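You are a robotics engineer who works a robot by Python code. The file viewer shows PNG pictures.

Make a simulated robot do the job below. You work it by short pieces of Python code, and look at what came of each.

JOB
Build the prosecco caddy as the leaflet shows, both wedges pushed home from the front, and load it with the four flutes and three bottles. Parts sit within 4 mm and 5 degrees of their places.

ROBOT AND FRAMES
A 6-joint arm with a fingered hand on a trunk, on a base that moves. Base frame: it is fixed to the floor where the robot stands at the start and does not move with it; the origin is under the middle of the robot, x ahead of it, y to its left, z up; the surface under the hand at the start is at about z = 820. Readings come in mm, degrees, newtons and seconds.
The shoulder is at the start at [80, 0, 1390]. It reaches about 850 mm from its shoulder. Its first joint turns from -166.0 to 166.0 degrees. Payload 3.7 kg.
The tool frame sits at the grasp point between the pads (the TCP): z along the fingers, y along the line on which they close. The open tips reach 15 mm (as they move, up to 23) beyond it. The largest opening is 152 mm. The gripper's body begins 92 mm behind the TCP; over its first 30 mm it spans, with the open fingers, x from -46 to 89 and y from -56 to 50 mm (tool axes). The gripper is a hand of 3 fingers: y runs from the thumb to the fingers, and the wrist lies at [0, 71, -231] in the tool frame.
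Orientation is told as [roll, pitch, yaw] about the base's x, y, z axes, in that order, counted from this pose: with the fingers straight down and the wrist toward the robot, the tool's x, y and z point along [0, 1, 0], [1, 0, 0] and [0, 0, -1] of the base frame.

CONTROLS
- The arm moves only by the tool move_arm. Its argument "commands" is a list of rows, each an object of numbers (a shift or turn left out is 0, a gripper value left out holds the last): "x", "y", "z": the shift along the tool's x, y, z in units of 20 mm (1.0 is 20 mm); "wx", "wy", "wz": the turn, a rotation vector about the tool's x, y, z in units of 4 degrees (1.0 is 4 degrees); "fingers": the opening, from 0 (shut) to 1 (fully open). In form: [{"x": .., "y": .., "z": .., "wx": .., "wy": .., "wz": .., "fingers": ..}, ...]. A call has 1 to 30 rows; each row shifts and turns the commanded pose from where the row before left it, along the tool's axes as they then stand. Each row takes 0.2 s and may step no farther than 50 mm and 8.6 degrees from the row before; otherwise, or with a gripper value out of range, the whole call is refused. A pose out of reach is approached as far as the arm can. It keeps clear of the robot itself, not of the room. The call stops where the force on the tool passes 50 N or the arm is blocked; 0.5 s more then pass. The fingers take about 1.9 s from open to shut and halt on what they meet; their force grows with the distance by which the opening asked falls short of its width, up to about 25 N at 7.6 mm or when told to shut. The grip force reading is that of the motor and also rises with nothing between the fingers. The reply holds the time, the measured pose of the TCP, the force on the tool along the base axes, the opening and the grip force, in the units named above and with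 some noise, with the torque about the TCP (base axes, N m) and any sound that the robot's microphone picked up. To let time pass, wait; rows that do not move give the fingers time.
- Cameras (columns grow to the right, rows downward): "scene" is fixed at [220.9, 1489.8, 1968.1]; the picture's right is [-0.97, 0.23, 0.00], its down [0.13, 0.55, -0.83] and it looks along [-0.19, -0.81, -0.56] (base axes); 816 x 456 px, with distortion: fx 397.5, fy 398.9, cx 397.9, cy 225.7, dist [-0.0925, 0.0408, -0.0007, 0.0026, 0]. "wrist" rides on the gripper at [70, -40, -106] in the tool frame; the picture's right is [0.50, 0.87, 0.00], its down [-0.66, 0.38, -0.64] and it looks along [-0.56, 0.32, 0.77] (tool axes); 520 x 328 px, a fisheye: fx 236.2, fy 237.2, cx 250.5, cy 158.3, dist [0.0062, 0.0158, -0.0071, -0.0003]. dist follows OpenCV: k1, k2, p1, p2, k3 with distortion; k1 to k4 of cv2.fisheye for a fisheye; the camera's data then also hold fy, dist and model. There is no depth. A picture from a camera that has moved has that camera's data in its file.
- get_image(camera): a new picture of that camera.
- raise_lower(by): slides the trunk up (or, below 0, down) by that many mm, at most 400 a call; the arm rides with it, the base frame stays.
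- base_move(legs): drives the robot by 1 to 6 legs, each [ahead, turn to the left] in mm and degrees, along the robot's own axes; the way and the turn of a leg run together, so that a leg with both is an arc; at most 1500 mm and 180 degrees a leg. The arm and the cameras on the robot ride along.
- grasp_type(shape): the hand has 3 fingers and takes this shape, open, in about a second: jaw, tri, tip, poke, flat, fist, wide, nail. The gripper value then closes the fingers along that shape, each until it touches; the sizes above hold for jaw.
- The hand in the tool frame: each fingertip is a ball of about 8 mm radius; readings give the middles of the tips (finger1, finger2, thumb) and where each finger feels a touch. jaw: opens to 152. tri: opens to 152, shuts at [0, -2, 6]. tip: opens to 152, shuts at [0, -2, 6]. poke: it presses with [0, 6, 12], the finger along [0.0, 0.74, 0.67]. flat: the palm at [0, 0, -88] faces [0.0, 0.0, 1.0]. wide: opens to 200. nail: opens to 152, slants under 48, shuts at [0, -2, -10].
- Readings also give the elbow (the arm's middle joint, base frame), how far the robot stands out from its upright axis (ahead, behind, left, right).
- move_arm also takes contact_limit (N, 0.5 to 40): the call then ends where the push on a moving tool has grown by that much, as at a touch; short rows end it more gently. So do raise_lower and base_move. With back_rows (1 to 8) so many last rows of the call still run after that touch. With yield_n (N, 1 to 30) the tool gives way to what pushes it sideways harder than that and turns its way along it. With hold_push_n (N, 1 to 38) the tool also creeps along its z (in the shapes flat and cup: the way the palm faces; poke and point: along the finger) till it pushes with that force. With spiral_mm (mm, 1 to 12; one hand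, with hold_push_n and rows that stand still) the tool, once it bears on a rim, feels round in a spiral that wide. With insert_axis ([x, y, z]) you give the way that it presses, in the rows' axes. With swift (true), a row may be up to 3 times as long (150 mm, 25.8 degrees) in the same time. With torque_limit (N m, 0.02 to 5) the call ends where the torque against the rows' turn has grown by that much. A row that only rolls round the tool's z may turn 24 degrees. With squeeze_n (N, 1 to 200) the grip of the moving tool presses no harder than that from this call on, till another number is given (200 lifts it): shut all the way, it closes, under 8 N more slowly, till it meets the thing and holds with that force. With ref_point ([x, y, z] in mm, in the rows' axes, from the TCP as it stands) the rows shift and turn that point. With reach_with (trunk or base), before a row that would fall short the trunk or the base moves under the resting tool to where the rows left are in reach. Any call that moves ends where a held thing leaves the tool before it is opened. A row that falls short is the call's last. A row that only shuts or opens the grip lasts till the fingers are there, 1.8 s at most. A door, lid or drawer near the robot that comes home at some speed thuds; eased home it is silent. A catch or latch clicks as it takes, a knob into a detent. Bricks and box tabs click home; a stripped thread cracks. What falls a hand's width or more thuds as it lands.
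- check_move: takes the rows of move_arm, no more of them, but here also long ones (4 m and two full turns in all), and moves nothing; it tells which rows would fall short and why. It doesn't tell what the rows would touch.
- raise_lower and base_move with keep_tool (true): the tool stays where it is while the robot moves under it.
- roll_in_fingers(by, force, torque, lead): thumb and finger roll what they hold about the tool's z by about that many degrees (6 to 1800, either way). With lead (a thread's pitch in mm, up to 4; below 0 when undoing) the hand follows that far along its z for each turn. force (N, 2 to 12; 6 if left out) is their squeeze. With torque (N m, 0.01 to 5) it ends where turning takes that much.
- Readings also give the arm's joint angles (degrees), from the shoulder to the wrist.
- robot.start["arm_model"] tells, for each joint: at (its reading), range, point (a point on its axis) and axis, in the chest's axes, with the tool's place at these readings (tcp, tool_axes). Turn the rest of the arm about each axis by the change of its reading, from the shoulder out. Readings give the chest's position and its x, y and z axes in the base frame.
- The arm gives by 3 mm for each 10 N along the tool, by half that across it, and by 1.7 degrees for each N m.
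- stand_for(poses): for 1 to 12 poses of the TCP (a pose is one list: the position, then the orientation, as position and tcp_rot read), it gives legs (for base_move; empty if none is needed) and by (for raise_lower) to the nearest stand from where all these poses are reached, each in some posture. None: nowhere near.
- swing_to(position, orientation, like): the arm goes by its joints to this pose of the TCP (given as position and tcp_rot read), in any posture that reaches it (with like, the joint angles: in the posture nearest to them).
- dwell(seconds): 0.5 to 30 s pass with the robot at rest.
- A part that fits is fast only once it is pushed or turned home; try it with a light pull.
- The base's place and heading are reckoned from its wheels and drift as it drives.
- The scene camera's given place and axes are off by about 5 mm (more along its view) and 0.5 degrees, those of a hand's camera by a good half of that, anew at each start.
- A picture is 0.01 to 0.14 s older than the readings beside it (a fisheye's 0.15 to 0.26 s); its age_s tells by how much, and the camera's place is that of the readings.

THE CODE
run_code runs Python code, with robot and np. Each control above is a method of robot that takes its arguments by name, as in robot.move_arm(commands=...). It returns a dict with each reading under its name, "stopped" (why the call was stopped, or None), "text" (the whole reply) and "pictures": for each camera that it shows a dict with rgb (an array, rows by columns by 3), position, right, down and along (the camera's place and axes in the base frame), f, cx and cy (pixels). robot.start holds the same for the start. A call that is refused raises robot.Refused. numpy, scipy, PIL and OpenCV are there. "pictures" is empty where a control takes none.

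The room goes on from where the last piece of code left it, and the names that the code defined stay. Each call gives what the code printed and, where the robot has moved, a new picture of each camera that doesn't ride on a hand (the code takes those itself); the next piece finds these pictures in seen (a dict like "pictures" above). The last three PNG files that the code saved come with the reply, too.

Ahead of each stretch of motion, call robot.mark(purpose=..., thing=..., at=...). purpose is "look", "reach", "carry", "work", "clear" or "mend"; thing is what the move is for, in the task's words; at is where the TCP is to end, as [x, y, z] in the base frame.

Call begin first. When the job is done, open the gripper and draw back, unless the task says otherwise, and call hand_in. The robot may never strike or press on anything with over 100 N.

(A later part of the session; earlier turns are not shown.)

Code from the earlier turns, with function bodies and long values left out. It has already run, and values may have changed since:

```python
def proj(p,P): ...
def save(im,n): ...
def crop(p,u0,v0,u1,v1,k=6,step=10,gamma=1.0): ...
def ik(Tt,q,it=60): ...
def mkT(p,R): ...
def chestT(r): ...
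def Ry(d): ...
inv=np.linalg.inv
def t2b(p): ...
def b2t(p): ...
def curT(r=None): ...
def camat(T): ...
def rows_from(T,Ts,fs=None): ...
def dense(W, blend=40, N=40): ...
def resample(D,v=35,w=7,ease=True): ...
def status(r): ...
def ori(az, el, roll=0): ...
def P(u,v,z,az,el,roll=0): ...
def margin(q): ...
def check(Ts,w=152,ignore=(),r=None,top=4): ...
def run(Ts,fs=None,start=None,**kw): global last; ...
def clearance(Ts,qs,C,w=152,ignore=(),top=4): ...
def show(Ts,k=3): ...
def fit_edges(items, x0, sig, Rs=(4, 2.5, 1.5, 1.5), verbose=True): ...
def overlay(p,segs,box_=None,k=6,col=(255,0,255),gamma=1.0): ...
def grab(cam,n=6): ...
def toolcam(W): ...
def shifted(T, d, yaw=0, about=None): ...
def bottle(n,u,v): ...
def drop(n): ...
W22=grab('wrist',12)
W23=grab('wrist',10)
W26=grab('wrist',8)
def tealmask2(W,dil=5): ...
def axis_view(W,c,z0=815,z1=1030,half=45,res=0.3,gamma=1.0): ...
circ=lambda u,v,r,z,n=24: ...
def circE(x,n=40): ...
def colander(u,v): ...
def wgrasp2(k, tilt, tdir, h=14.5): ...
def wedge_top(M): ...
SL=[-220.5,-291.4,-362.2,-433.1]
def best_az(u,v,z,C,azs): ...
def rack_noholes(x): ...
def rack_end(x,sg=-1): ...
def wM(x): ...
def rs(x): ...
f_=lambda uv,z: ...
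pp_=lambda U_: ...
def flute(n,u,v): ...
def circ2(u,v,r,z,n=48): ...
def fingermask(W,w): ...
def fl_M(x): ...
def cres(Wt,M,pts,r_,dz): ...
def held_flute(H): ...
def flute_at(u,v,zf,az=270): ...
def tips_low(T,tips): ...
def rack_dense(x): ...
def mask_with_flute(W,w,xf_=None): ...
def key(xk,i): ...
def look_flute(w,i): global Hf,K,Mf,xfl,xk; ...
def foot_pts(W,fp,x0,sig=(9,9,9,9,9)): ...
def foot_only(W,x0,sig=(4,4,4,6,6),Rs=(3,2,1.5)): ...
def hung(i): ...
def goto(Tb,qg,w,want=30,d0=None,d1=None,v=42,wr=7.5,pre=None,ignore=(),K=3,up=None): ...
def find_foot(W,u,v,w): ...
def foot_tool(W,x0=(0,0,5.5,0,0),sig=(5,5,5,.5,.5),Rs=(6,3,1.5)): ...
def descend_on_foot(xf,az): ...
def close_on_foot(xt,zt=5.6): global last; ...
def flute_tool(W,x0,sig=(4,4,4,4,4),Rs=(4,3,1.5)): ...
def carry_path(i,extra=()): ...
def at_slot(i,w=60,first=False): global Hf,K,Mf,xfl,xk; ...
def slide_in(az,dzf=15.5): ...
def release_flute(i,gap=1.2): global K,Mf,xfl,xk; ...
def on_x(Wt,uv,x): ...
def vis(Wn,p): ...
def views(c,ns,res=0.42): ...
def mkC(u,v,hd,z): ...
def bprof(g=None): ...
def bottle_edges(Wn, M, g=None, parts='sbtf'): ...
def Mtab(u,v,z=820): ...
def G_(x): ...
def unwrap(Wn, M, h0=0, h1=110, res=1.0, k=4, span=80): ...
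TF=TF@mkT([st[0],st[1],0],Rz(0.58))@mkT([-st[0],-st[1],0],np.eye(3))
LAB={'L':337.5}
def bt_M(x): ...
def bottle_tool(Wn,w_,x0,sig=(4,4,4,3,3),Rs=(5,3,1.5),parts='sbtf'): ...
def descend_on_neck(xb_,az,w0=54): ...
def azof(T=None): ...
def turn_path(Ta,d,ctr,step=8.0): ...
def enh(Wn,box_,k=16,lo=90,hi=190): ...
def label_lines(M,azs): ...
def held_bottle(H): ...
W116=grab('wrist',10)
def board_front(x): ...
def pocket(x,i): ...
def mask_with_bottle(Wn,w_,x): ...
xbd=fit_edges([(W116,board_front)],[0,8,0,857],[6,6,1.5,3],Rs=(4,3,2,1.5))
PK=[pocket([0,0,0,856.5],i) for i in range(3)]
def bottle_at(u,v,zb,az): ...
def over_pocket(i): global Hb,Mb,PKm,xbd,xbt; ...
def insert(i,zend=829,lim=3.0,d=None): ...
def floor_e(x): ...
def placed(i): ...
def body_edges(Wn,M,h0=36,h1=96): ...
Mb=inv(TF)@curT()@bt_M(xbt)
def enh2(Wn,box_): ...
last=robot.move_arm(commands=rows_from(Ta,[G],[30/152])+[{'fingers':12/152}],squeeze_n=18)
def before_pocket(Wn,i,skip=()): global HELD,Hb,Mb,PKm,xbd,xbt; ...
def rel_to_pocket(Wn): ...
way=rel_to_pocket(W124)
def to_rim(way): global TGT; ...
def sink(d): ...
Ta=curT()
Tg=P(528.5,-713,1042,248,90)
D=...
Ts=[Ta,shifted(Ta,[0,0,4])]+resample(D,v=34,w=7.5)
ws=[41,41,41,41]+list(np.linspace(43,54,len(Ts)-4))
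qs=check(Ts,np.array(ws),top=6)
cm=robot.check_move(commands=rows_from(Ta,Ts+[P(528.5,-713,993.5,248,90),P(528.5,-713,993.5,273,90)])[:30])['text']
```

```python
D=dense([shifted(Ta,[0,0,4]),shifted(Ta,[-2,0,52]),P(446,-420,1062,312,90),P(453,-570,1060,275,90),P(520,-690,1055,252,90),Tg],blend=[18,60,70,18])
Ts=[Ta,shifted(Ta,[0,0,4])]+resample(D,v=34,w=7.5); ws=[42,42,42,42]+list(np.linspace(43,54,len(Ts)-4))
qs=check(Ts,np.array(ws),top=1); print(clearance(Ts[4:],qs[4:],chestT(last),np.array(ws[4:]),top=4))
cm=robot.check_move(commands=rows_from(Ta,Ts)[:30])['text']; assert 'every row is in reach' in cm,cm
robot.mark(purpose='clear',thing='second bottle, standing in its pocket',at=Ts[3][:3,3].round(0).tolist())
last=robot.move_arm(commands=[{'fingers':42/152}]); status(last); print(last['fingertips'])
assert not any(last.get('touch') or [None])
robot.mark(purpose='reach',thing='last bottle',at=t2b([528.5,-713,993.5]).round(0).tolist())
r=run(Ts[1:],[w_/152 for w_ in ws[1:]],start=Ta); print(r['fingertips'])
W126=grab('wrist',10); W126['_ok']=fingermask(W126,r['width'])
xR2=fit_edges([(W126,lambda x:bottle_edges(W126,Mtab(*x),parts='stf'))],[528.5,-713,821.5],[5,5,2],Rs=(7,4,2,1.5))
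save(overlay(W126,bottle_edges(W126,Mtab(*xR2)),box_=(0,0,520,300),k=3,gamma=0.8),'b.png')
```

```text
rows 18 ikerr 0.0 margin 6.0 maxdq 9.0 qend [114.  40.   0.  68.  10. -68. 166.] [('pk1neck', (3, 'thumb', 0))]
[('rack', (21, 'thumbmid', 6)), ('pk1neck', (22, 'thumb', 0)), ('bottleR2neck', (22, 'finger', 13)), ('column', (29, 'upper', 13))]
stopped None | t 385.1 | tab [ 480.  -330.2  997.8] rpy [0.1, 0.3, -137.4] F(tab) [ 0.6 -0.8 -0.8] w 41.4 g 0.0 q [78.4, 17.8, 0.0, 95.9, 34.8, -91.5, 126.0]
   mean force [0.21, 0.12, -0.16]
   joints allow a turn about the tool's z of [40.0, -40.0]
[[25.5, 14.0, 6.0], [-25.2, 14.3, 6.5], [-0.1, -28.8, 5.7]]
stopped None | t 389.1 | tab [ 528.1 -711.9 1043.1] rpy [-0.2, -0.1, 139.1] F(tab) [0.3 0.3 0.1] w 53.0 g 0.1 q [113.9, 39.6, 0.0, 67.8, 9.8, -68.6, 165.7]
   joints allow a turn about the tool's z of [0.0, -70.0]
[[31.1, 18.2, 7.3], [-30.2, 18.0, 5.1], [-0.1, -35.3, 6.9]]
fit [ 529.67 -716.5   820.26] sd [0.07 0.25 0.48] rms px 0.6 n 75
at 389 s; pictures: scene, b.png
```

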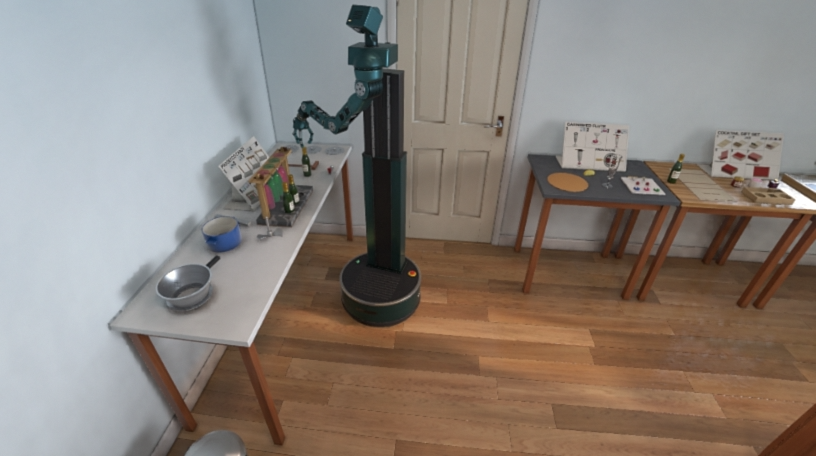

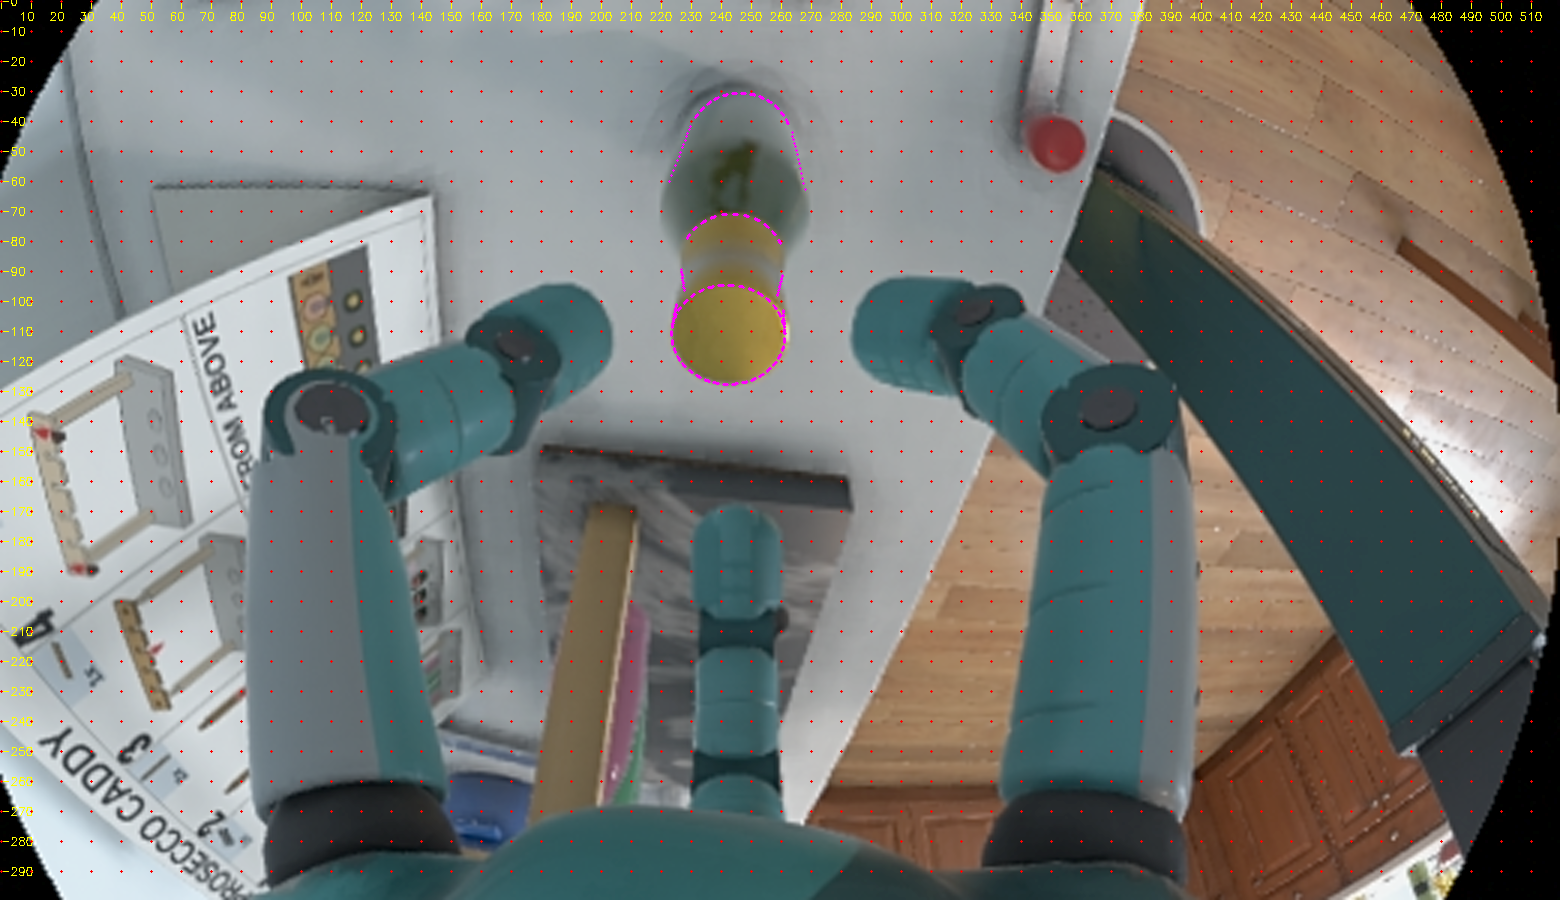

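```python
ims=[]
Wc=dict(W116); Wc.pop('_ok',None)
xx=fit_edges([(Wc,lambda x:[e for e in body_edges(Wc,Mtab(x[0],x[1],820),10,96)][1:2])],[530.5,-715],[3,.3],Rs=(2,1.5))
save(overlay(W116,body_edges(W116,Mtab(*xx,820),10,96)+label_lines(Mtab(*xx,820),[117,127,137]),box_=(450,25,510,70),k=14,gamma=0.7),'c.png')
ims.append(unwrap(W116,Mtab(*xx,820),h0=20,h1=100))
for Wn in (W23,W26,W22):
    Wc=dict(Wn); Wc['_ok']=tealmask2(Wn)
    ims.append(crop(Wn,*( (lambda uv:(max(0,uv[0]-45),max(0,uv[1]-35),max(0,uv[0]-45)+85,max(0,uv[1]-35)+70))(proj(Wn,t2b([529,-715,880])[None])[0].astype(int))),8,10,0.8)[:, :680])
save(np.vstack([i[:,:680] for i in ims]),'a.png')
W127=descend_on_neck(xR2,248)
xbt,Wt,f=bottle_tool(W127,36,[0.5,-0.8,-17,0,0],parts='stf')
```

```text
fit [ 531.18 -715.  ] sd [0.27 0.3 ] rms px 0.18 n 14
stopped None | t 390.6 | tab [ 530.8 -716.8  992.8] rpy [0.3, 0.1, 139.2] F(tab) [-1.  -0.2  0.1] w 36.4 g 0.1 q [114.0, 39.4, 0.0, 57.2, 10.5, -57.8, 163.2]
   joints allow a turn about the tool's z of [0.0, -50.0]
[[19.8, 11.5, 4.4], [-20.7, 12.6, 4.5], [-0.3, -26.0, 5.2]]
fit [  1.4   -0.11 -18.2    0.17  -0.8 ] sd [0.27 0.16 0.38 0.12 0.18] rms px 0.6 n 70
at 391 s; pictures: scene, c.png, a.png
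```

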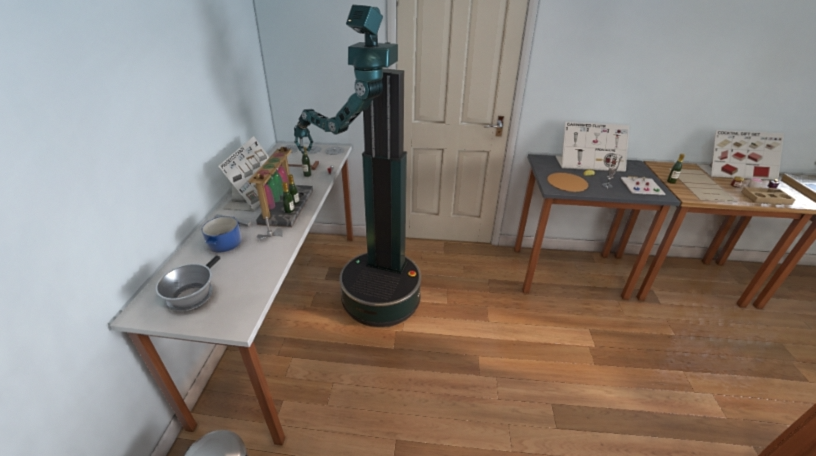

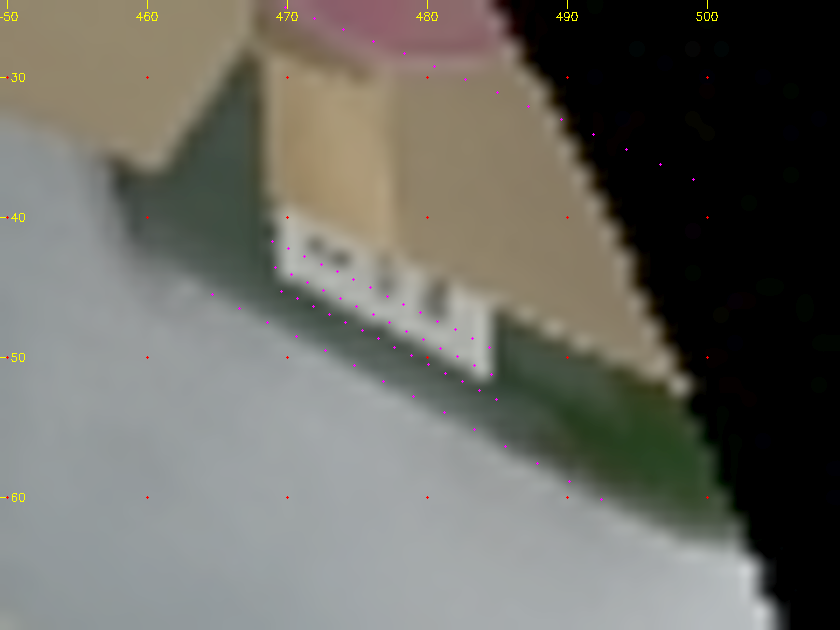

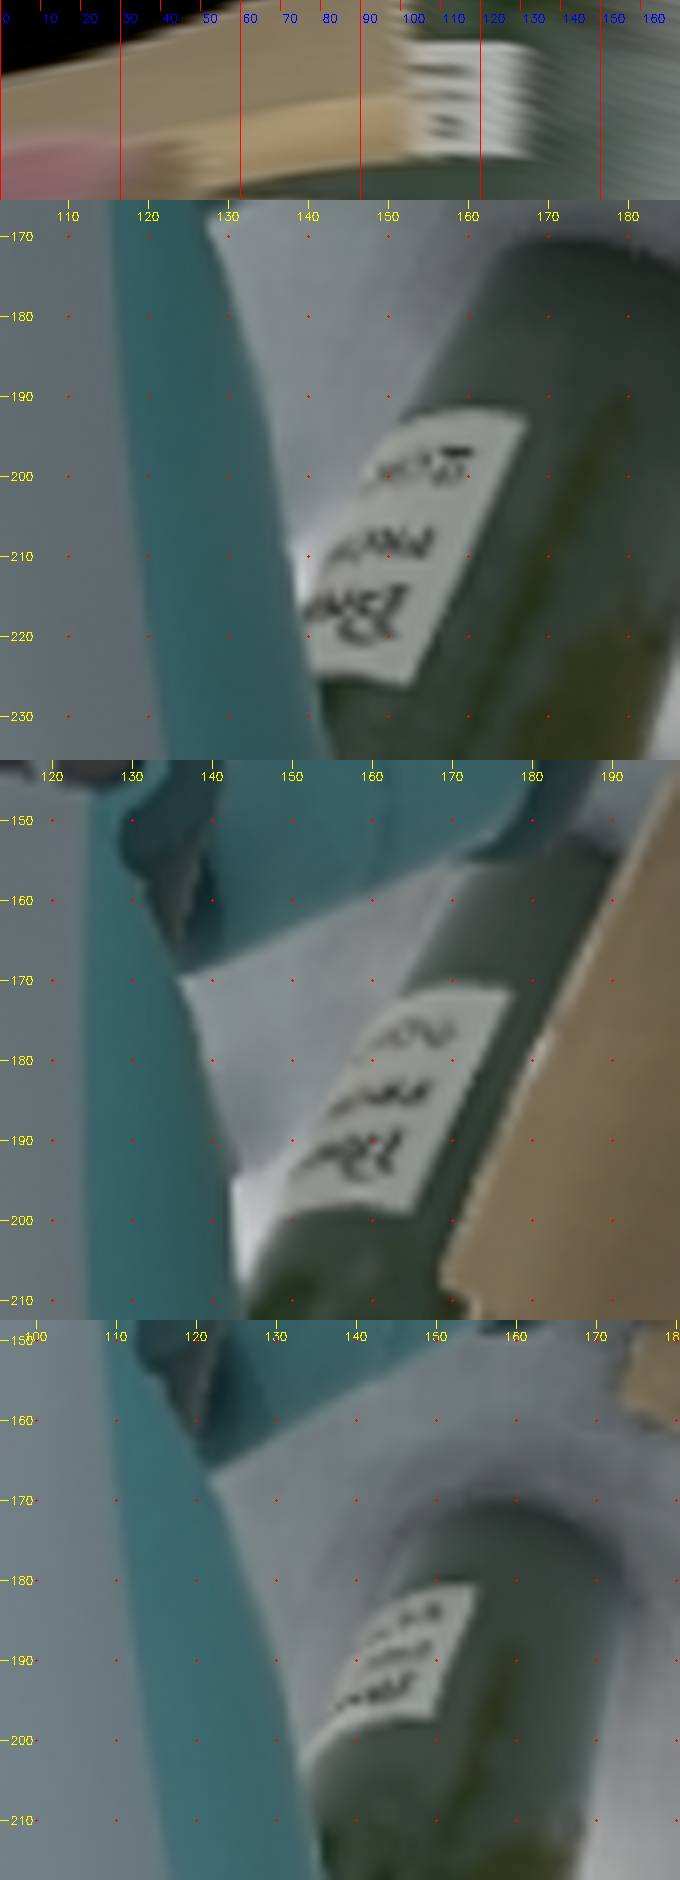

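```python
LAB['R2']=72.
Ta=curT(); A0=azof(); G=Ta@mkT([0.4,0.4,0],np.eye(3)); ctr=b2t((G@[0.7,-0.6,6,1])[:3]); print(A0)
Tw=turn_path(G,25,ctr,step=8.4); Bk=turn_path(Tw[-1],-25,ctr,step=8.4); check(Tw+Bk,28,ignore=('bottleR2','bottleR2neck'))
cm=robot.check_move(commands=rows_from(Ta,[G]+Tw+Bk))['text']; assert 'every row is in reach' in cm,cm
robot.mark(purpose='work',thing='last bottle: turn its label so that it will face the front, as in the leaflet',at=Ta[:3,3].round(0).tolist())
last=robot.move_arm(commands=[{'fingers':12/152}],squeeze_n=18); status(last); assert all(last.get('touch') or [None])
r=run(Tw,start=Ta,torque_limit=0.6); A1=azof(); print(A1); assert not r['stopped']
r=run([Tw[-1]]+Bk,[40/152]*len(Bk)+[38/152],start=Tw[-1]); print(r['fingertips'],azof())
W128=grab('wrist',10); xbt,Wt,f=bottle_tool(W128,38,[0.8,-0.6,-18,0,0],parts='stf')
```

```text
248.05008503002577
rows 8 ikerr 0.0 margin 9.0 maxdq 11.0 qend [114.  39.   0.  57.  10. -58. 163.] [('column', (21, 'upper', 3)), ('rack', (136, 'fingerbase', 7)), ('rackstand', (144, 'finger', 3)), ('postR', (150, 'fingerbase', 7))]
stopped None | t 392.0 | tab [ 530.9 -715.9  992.7] rpy [0.3, 0.0, 139.2] F(tab) [-0.1  0.2 -0.1] w 25.8 g 18.4 q [114.0, 39.4, 0.0, 57.1, 10.5, -57.8, 163.2]
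   mean force [-0.3, 0.0, 0.27]
   touch [[13.0, 6.6, 5.4], [-11.8, 7.9, 6.1], [-1.3, -13.9, 5.2]]
   joints allow a turn about the tool's z of [0.0, -50.0]
stopped None | t 393.2 | tab [ 529.9 -716.7  991.9] rpy [0.4, 0.2, 164.5] F(tab) [-0.3 -0.7  0.1] w 25.8 g 17.7 q [117.1, 42.8, 0.0, 50.6, 28.6, -64.4, 131.4]
   touch [[13.6, 6.5, 5.4], [-12.7, 8.7, 6.5], [-0.7, -14.5, 4.9]]
   joints allow a turn about the tool's z of [30.0, -30.0]
273.3492123500702
stopped None | t 396.1 | tab [ 529.9 -718.2  992.9] rpy [0.0, 0.1, 139.5] F(tab) [-0.2 -0.4 -0.3] w 38.3 g 0.1 q [114.2, 39.5, 0.0, 56.9, 11.2, -57.6, 162.7]
   joints allow a turn about the tool's z of [0.0, -50.0]
[[22.5, 13.3, 5.7], [-23.1, 12.7, 6.1], [-0.4, -26.9, 6.3]] 248.35060863332052
fit [  2.41  -0.87 -18.03  -0.11  -0.71] sd [0.23 0.13 0.33 0.1  0.15] rms px 0.58 n 74
at 396 s; pictures: scene
```

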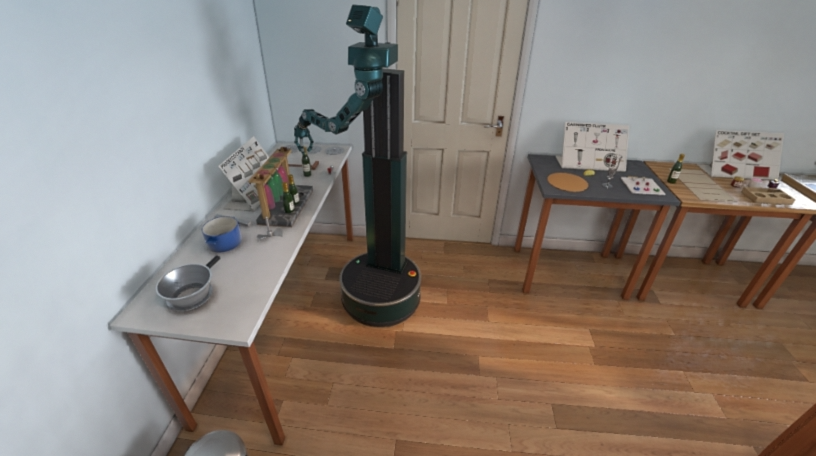

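```python
LAB['R2']=72+A1-A0
Ta=curT(); G=Ta@mkT([1.3,-0.1,0],np.eye(3))
last=robot.move_arm(commands=rows_from(Ta,[G],[30/152])+[{'fingers':12/152}],squeeze_n=18); status(last); print(last['fingertips']); assert all(last['touch'])
W129=grab('wrist',10); xbt,Wt,f=bottle_tool(W129,26,[0.8,-0.7,-18,0,0],parts='stf'); Hb=bt_M(xbt); HELD=held_bottle(Hb); drop('bottleR2')
Ta=curT(); AZP=azof()+180-LAB['R2']; print(AZP)
Te=P(455,PK[2][1]-2,1058,AZP,90)
D=dense([shifted(Ta,[0,0,4]),shifted(Ta,[-3,3,54],6),P(448,-560,1060,296,90),Te],blend=[40,80])
Ts=[shifted(Ta,[0,0,4])]+resample(D,v=30,w=7); qs=check(Ts,28,top=6); show(Ts,1)
cm=robot.check_move(commands=rows_from(Ta,Ts))['text']; print(cm)
```

```text
stopped None | t 397.6 | tab [ 528.7 -718.3  990.5] rpy [-0.1, 0.0, 139.5] F(tab) [0.7 0.4 0.2] w 26.8 g 13.3 q [114.4, 39.5, 0.0, 56.7, 11.3, -57.6, 162.4]
   touch [[12.3, 6.2, 6.1], [-12.2, 6.5, 5.7], [0.3, -13.2, 6.3]]
   joints allow a turn about the tool's z of [0.0, -50.0]
[[17.4, 10.4, 5.0], [-17.0, 8.9, 4.7], [-0.3, -20.3, 5.6]]
fit [  1.18  -0.8  -20.22   0.05  -0.95] sd [0.24 0.13 0.33 0.1  0.17] rms px 0.6 n 65
331.0514813132761
rows 16 ikerr 0.0 margin 6.0 maxdq 8.0 qend [  91.   19.    0.  108.   41. -109.  126.] [('table', (4, 'bottom', 0)), ('rack', (26, 'thumbbase', 9)), ('column', (26, 'upper', 2)), ('board', (32, 'bottom', 15)), ('pk1', (38, 'bottle', 15)), ('wedgeR', (40, 'thumbbase', 9))]
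[[529, -718, 994], [528, -718, 1006], [526, -716, 1027], [517, -698, 1044], [505, -674, 1049], [493, -650, 1051], [481, -625, 1053], [470, -600, 1056], [462, -574, 1057], [456, -548, 1058], [452, -522, 1059], [451, -494, 1059], [452, -466, 1059], [454, -439, 1058], [455, -421, 1058], [455, -412, 1058]]
every row is in reach
fingertips at the last pose, as now bent (base frame): [[298.0, -546.0, 1053.0], [275.0, -521.0, 1053.0], [309.0, -514.0, 1053.0]]
at 398 s; pictures: scene
```

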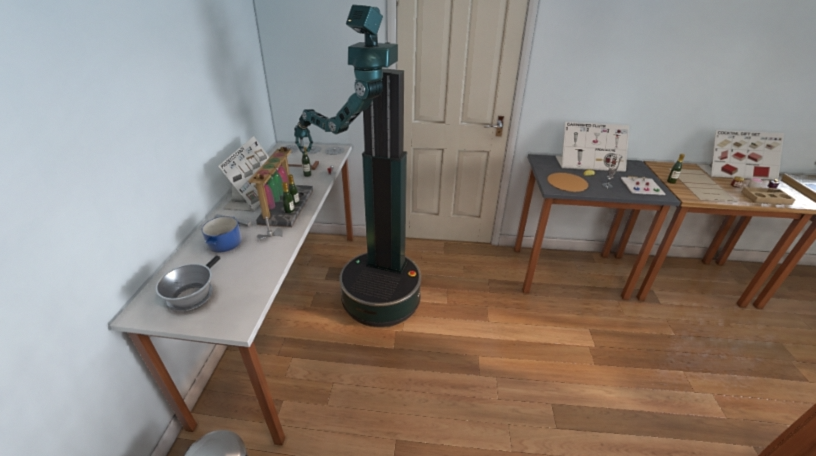

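```python
robot.mark(purpose='carry',thing='last bottle to the right pocket',at=t2b([PK[2][0],PK[2][1],997]).round(0).tolist())
r=run(Ts); print(r['fingertips'])
W130=grab('wrist',10); before_pocket(W130,2,skip=(0,1)); way=rel_to_pocket(W130)
save(overlay(W130,board_front(xbd),box_=(60,0,340,130),k=6,gamma=0.7),'a.png')
```

```text
stopped None | t 402.0 | tab [ 456.  -412.9 1057.9] rpy [0.0, -0.2, -137.9] F(tab) [-1.   1.3 -4.1] w 27.2 g 17.6 q [90.6, 19.6, 0.0, 107.4, 40.5, -108.6, 126.0]
   touch [[11.6, 7.1, 5.1], [-12.9, 6.6, 5.7], [0.5, -13.1, 5.2]]
   joints allow a turn about the tool's z of [50.0, -10.0]
[[17.4, 10.4, 5.0], [-17.0, 8.9, 4.7], [-0.2, -18.9, 5.6]]
fit [  0.58  -0.55 -20.3    0.52   0.96] sd [0.27 0.16 0.41 0.07 0.09] rms px 0.54 n 75
fit [ -0.44  -1.86   0.12 856.1 ] sd [0.28 0.17 0.14 0.35] rms px 0.29 n 54
bottom [ 460.1 -413.3  889.2] tilt [-1.    0.19] pocket [ 483.2 -412.2  856.1]
fit [ 457.58 -411.36 1079.03   -0.16   -0.93] sd [0.3  0.07 0.4  0.05 0.1 ] rms px 0.51 n 76
bottom [ 460.6 -411.9  890.1] top [ 457.6 -411.4 1079. ] pocket [ 483.2 -412.2  856.1] way [ 22.5  -0.3 -34. ]
at 402 s; pictures: scene, b.png, a.png
```

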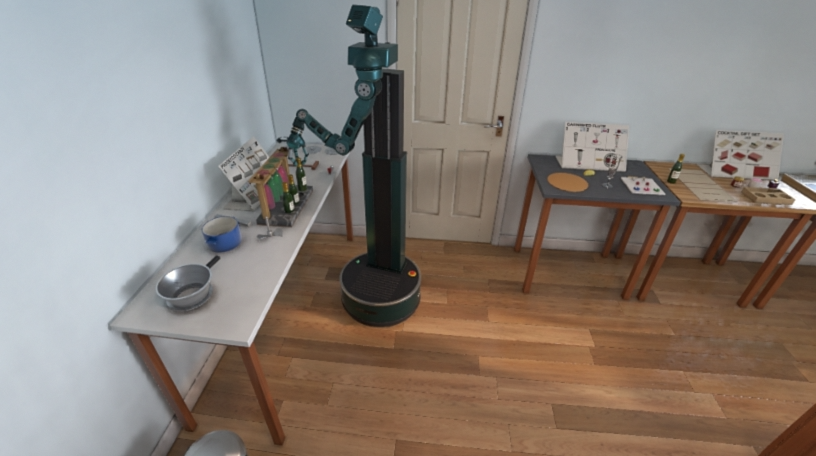

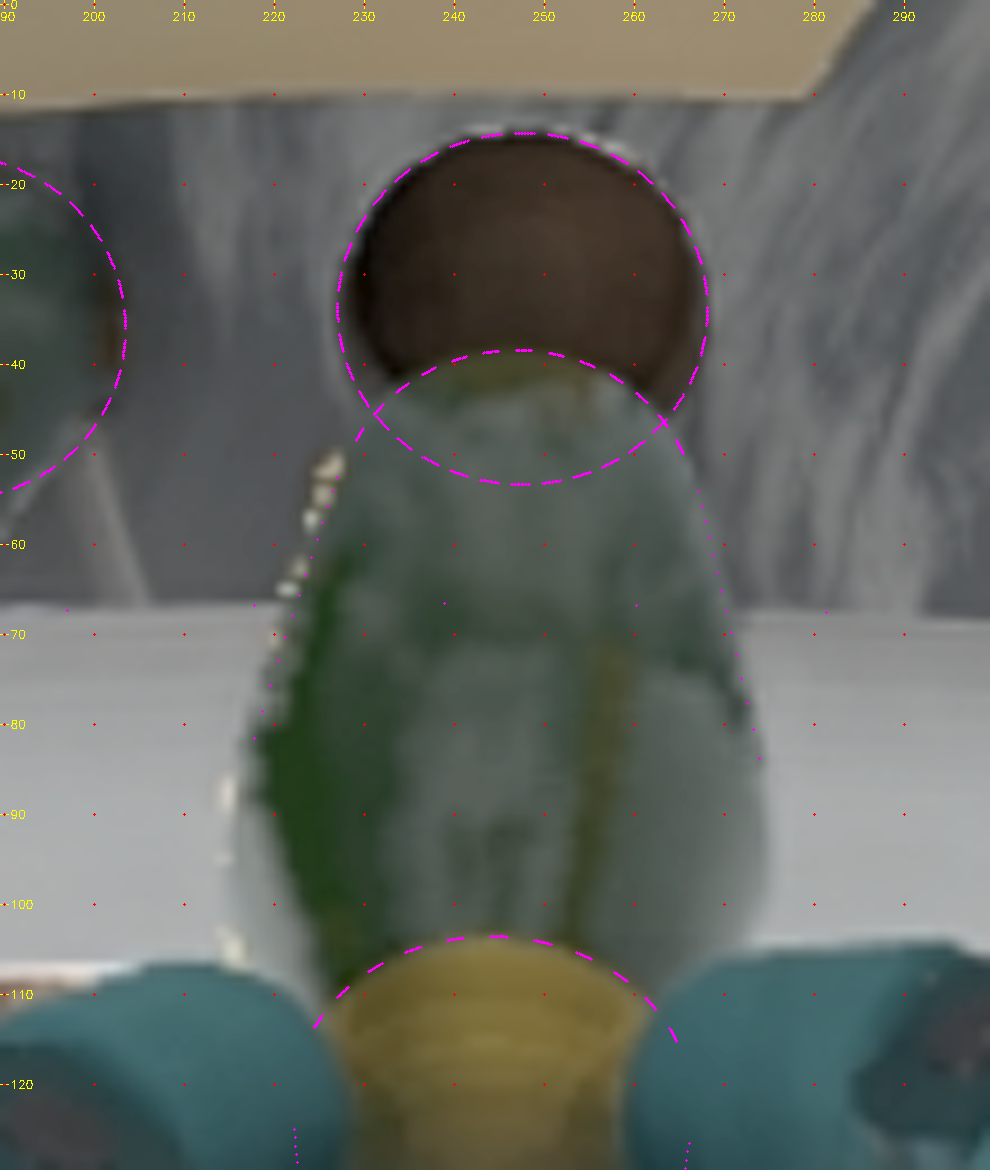

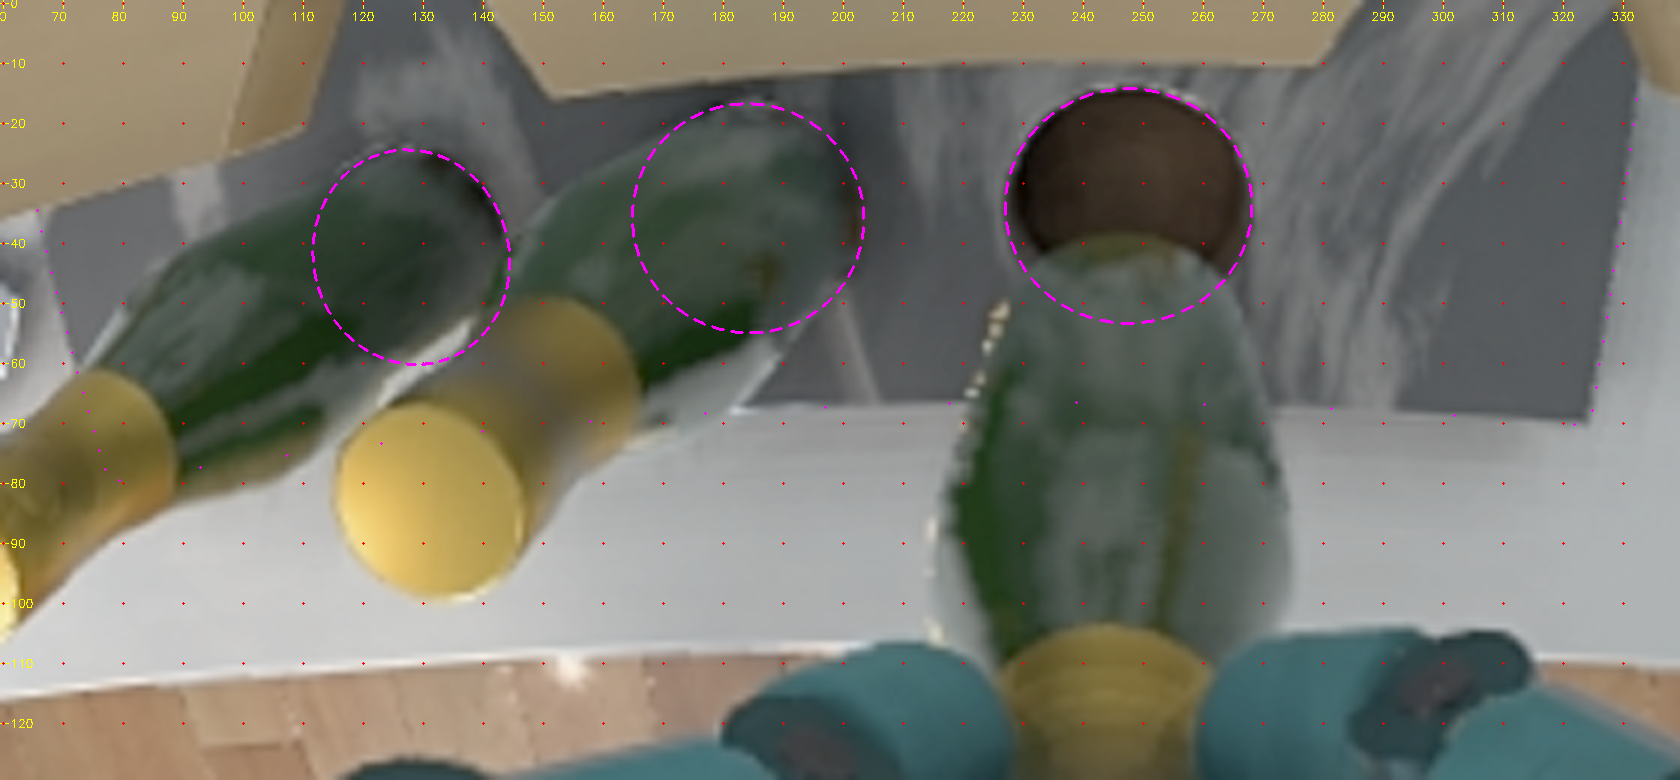

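```python
dd,W131=to_rim(way); print(dd.round(1)); assert np.hypot(*dd)<3
Ta=curT(); z0=b2t(Ta[:3,3])[2]; zs=np.r_[z0-2,z0-5,np.linspace(z0-8.5,1000,6),997.5,995.3,993.5]
Ts=[shifted(Ta,[dd[0]*0.7,dd[1]*0.7,z-z0]) for z in zs]; check(Ts,28,ignore=('board','table'))
r=run(Ts,contact_limit=3); print(r['fingertips'],r['ft_torque'])
```

```text
rows 5 ikerr 0.0 margin 7.0 maxdq 3.0 qend [  90.   21.    0.   99.   39. -103.  122.] [('board', (5, 'bottom', 4)), ('rack', (16, 'fingerbase', 4)), ('hung2foot', (28, 'thumbbase', 3)), ('hung3foot', (31, 'fingerbase', 3))]
stopped None | t 403.5 | tab [ 479.6 -411.5 1030.8] rpy [0.0, -0.2, -137.9] F(tab) [ 0.9  0.8 -3.6] w 27.3 g 18.3 q [89.9, 20.9, 0.0, 98.7, 38.9, -102.6, 121.7]
   touch [[11.8, 6.7, 5.5], [-12.4, 6.8, 5.0], [-0.2, -14.0, 4.5]]
   joints allow a turn about the tool's z of [50.0, -20.0]
target [ 478.8 -412.5] now [ 479.  -411.3 1031.1] second reading [-1.2  0.5  0.5]
[-0.2 -1.2]
rows 11 ikerr 0.0 margin 13.0 maxdq 1.0 qend [ 90.  19.   0.  93.  38. -97. 117.] [('hung3foot', (-1, 'camera', 10)), ('rack', (3, 'camera', 10)), ('hung2foot', (8, 'camera', 10)), ('pk1neck', (26, 'thumbmid', 10))]
stopped stopped in row 5: the force on the tool changed by as much as was asked; the commanded pose now lies on the row's line, as far along as the tool got | t 405.0 | tab [ 477.5 -413.6 1023.1] rpy [0.0, -0.2, -137.9] F(tab) [-0.2  0.5 -2.3] w 27.3 g 18.0 q [90.2, 20.4, 0.0, 97.6, 38.7, -101.5, 120.4]
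   touch [[11.8, 7.4, 5.3], [-12.9, 6.9, 5.3], [0.5, -14.4, 4.4]]
   joints allow a turn about the tool's z of [50.0, -20.0]
   stopped in row 5 the force on the tool changed by as much as was asked; the commanded pose now lies on the row's line, as far along as the tool got
[[17.4, 10.4, 5.0], [-17.0, 8.9, 4.7], [-0.2, -18.9, 5.6]] [-0.01, 0.06, -0.01]
at 405 s; pictures: scene
```

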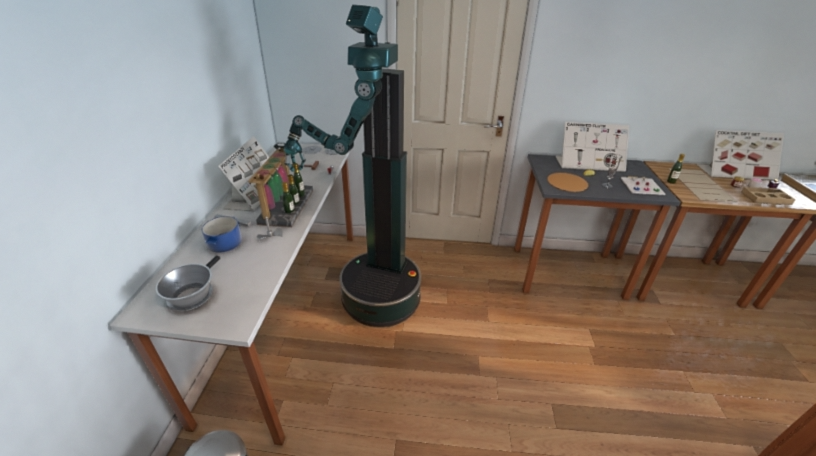

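```python
robot.mark(purpose='mend',thing='last bottle, touching the pocket rim',at=t2b([479.7,-412.3,997]).round(0).tolist())
Ta=curT(); z0=b2t(Ta[:3,3])[2]; d=np.array([2.3,1.2])
r=run([shifted(Ta,[d[0]*0.5,d[1]*0.5,2.5]),shifted(Ta,[d[0],d[1],3])])
robot.mark(purpose='carry',thing='last bottle into the right pocket',at=t2b([479.7,-412.3,997]).round(0).tolist())
Ta=curT(); z0=b2t(Ta[:3,3])[2]; zs=np.r_[z0-2,z0-4.5,np.linspace(z0-8,1000,5),997.5,995.3,993.5]
r=run([shifted(Ta,[0,0,z-z0]) for z in zs],contact_limit=3); print(r['fingertips'],r['ft_torque'])
```

```text
stopped None | t 405.9 | tab [ 480.7 -411.7 1026.1] rpy [0.0, -0.2, -137.9] F(tab) [-0.7  0.4 -3.7] w 27.3 g 17.9 q [89.8, 20.8, 0.0, 97.5, 38.7, -101.5, 120.9]
   touch [[12.1, 7.5, 5.3], [-13.2, 7.0, 5.0], [-0.3, -14.4, 4.7]]
   joints allow a turn about the tool's z of [50.0, -20.0]
stopped stopped in row 10: the force on the tool changed by as much as was asked; the commanded pose now lies on the row's line, as far along as the tool got | t 408.4 | tab [ 481.3 -412.2  997.6] rpy [0.1, -0.2, -137.9] F(tab) [-0.3  0.5 -2.4] w 27.3 g 17.6 q [89.9, 19.5, 0.0, 93.2, 38.1, -97.1, 117.2]
   touch [[12.5, 7.2, 5.3], [-13.1, 6.4, 4.3], [-0.9, -14.2, 4.8]]
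   joints allow a turn about the tool's z of [50.0, -30.0]
   stopped in row 10 the force on the tool changed by as much as was asked; the commanded pose now lies on the row's line, as far along as the tool got
[[17.4, 10.4, 5.0], [-17.0, 8.9, 4.7], [0.3, -20.2, 5.1]] [0.01, -0.04, -0.02]
at 408 s; pictures: scene
```

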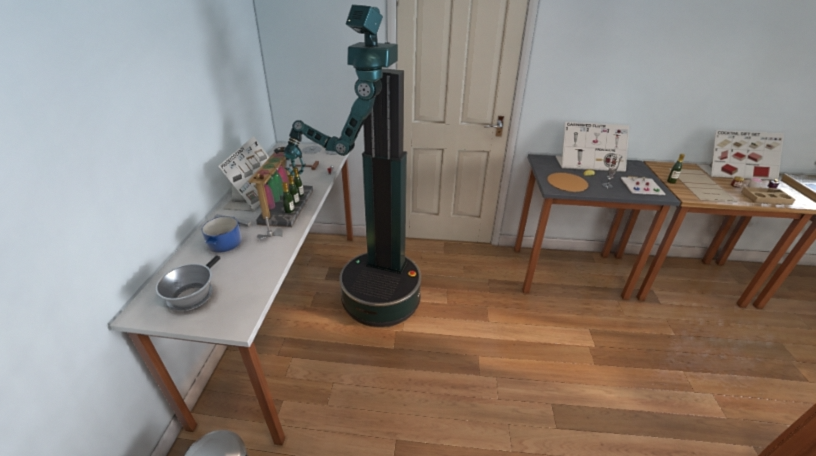

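```python
HELD=[]; placed(2); C=chestT(last); q0=np.array(last['joint angles']); Tn=curT()
pts=t2b(np.array([[558,-161.4,1100],[592,-161.4,1090],[558,-492.2,1100],[592,-492.2,1090]]+[[575+du,v,1082] for v in SL for du in(-25,25)]+[[483,PK[i][1],1015] for i in range(3)]))
okm=fingermask(W131,100); res=[]
for u in (470,510,550):
  for v in (-420,-380,-340):
    for z in (1170,1210,1250):
      for az in (290,310,330):
        for lean in (0,10,20,30):
          T=TF@mkT([u,v,z],Ry(-lean)@ori(az,90)); p=camat(T); uv=proj(p,pts)
          n=sum(8<a<512 and 8<b<262 and okm[int(b),int(a)] for a,b in uv)
          if n>=14:
              q,e=ik(inv(C)@T,q0,30)
              if e<0.5 and margin(q)>5: res.append((n,-np.abs(q-q0).sum().round(0),u,v,z,az,lean,q.round(0).tolist()))
res.sort(reverse=True); print(len(res)); [print(r_) for r_ in res[:8]]
```

```text
26
(np.int64(15), np.float64(-70.0), 510, -340, 1170, 330, 20, [80.0, 25.0, 0.0, 123.0, 36.0, -103.0, 135.0])
(np.int64(15), np.float64(-84.0), 470, -340, 1210, 330, 30, [80.0, 19.0, 0.0, 140.0, 37.0, -105.0, 136.0])
(np.int64(15), np.float64(-88.0), 510, -340, 1210, 330, 20, [80.0, 30.0, 0.0, 125.0, 37.0, -109.0, 139.0])
(np.int64(15), np.float64(-111.0), 550, -420, 1210, 290, 30, [87.0, 23.0, 0.0, 127.0, 22.0, -83.0, 158.0])
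(np.int64(15), np.float64(-114.0), 510, -420, 1250, 290, 30, [89.0, 26.0, 0.0, 138.0, 23.0, -96.0, 163.0])
(np.int64(15), np.float64(-117.0), 550, -420, 1250, 290, 20, [87.0, 36.0, 0.0, 122.0, 20.0, -101.0, 164.0])
(np.int64(15), np.float64(-123.0), 550, -380, 1210, 290, 20, [80.0, 30.0, 0.0, 122.0, 15.0, -94.0, 164.0])
(np.int64(15), np.float64(-132.0), 550, -380, 1250, 290, 20, [80.0, 36.0, 0.0, 123.0, 15.0, -101.0, 166.0])
at 408 s; pictures: none, as the robot has not moved
```

```python
Ta=curT(); Te=TF@mkT([488,-345,1215],Ry(-25)@ori(331,90))
D=dense([shifted(Ta,[0,0,4]),shifted(Ta,[-3,0,60]),TF@mkT([468,-385,1130],Ry(-9)@ori(331,90)),Te],blend=[15,40])
Ts=[shifted(Ta,[0,0,4])]+resample(D,v=28,w=6); zs=np.array([b2t(T[:3,3])[2] for T in Ts]); ws=np.interp(zs,[1075,1215],[42,125]); 
qs=check(Ts,ws,top=3); show(Ts,1); print(clearance(Ts[3:],qs[3:],chestT(last),ws[3:],top=4))
cm=robot.check_move(commands=rows_from(Ta,Ts))['text']; assert 'every row is in reach' in cm,cm
robot.mark(purpose='clear',thing='last bottle and the finished caddy',at=Te[:3,3].round(0).tolist())
last=robot.move_arm(commands=[{'fingers':42/152}]); status(last); print(last['fingertips'])
assert not any(last.get('touch') or [None])
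r=run(Ts,list(ws/152),start=Ta)
W132=grab('wrist',12); save(crop(W132,0,0,520,300,3,50,0.7),'b.png')
S=grab('scene',12); save(crop(S,235,135,335,245,9,20,0.75),'a.png')
```

```text
rows 12 ikerr 0.0 margin 4.0 maxdq 6.0 qend [  81.   26.    0.  133.   39. -109.  138.] [('pk2neck', (4, 'thumb', 1)), ('hung3foot', (8, 'camera', 0)), ('rack', (12, 'camera', 0))]
[[481, -412, 1002], [481, -412, 1012], [480, -412, 1030], [478, -411, 1056], [475, -404, 1079], [472, -395, 1103], [471, -386, 1126], [473, -376, 1149], [478, -365, 1172], [483, -355, 1194], [486, -348, 1208], [488, -345, 1215]]
[('rack', (20, 'fingermid', 0)), ('pk2neck', (26, 'thumb', 0)), ('hung2foot', (30, 'thumbbase', 0)), ('hung3foot', (33, 'fingermid', 0))]
stopped None | t 409.9 | tab [ 480.8 -412.7  997.2] rpy [0.0, -0.2, -137.9] F(tab) [ 0.1  0.3 -0.6] w 42.6 g 0.1 q [89.8, 19.4, 0.0, 93.2, 38.1, -97.0, 117.3]
   mean force [-0.17, -0.24, -0.29]
   joints allow a turn about the tool's z of [50.0, -30.0]
[[25.4, 15.1, 6.0], [-25.7, 15.5, 6.3], [0.0, -29.1, 5.4]]
stopped None | t 412.8 | tab [ 487.5 -345.9 1214. ] rpy [22.4, 11.9, -135.7] F(tab) [0.4 0.6 0.3] w 111.7 g 0.1 q [80.9, 25.6, 0.0, 133.7, 38.6, -108.6, 137.8]
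   joints allow a turn about the tool's z of [40.0, -10.0]
at 413 s; pictures: scene, b.png, a.png
```

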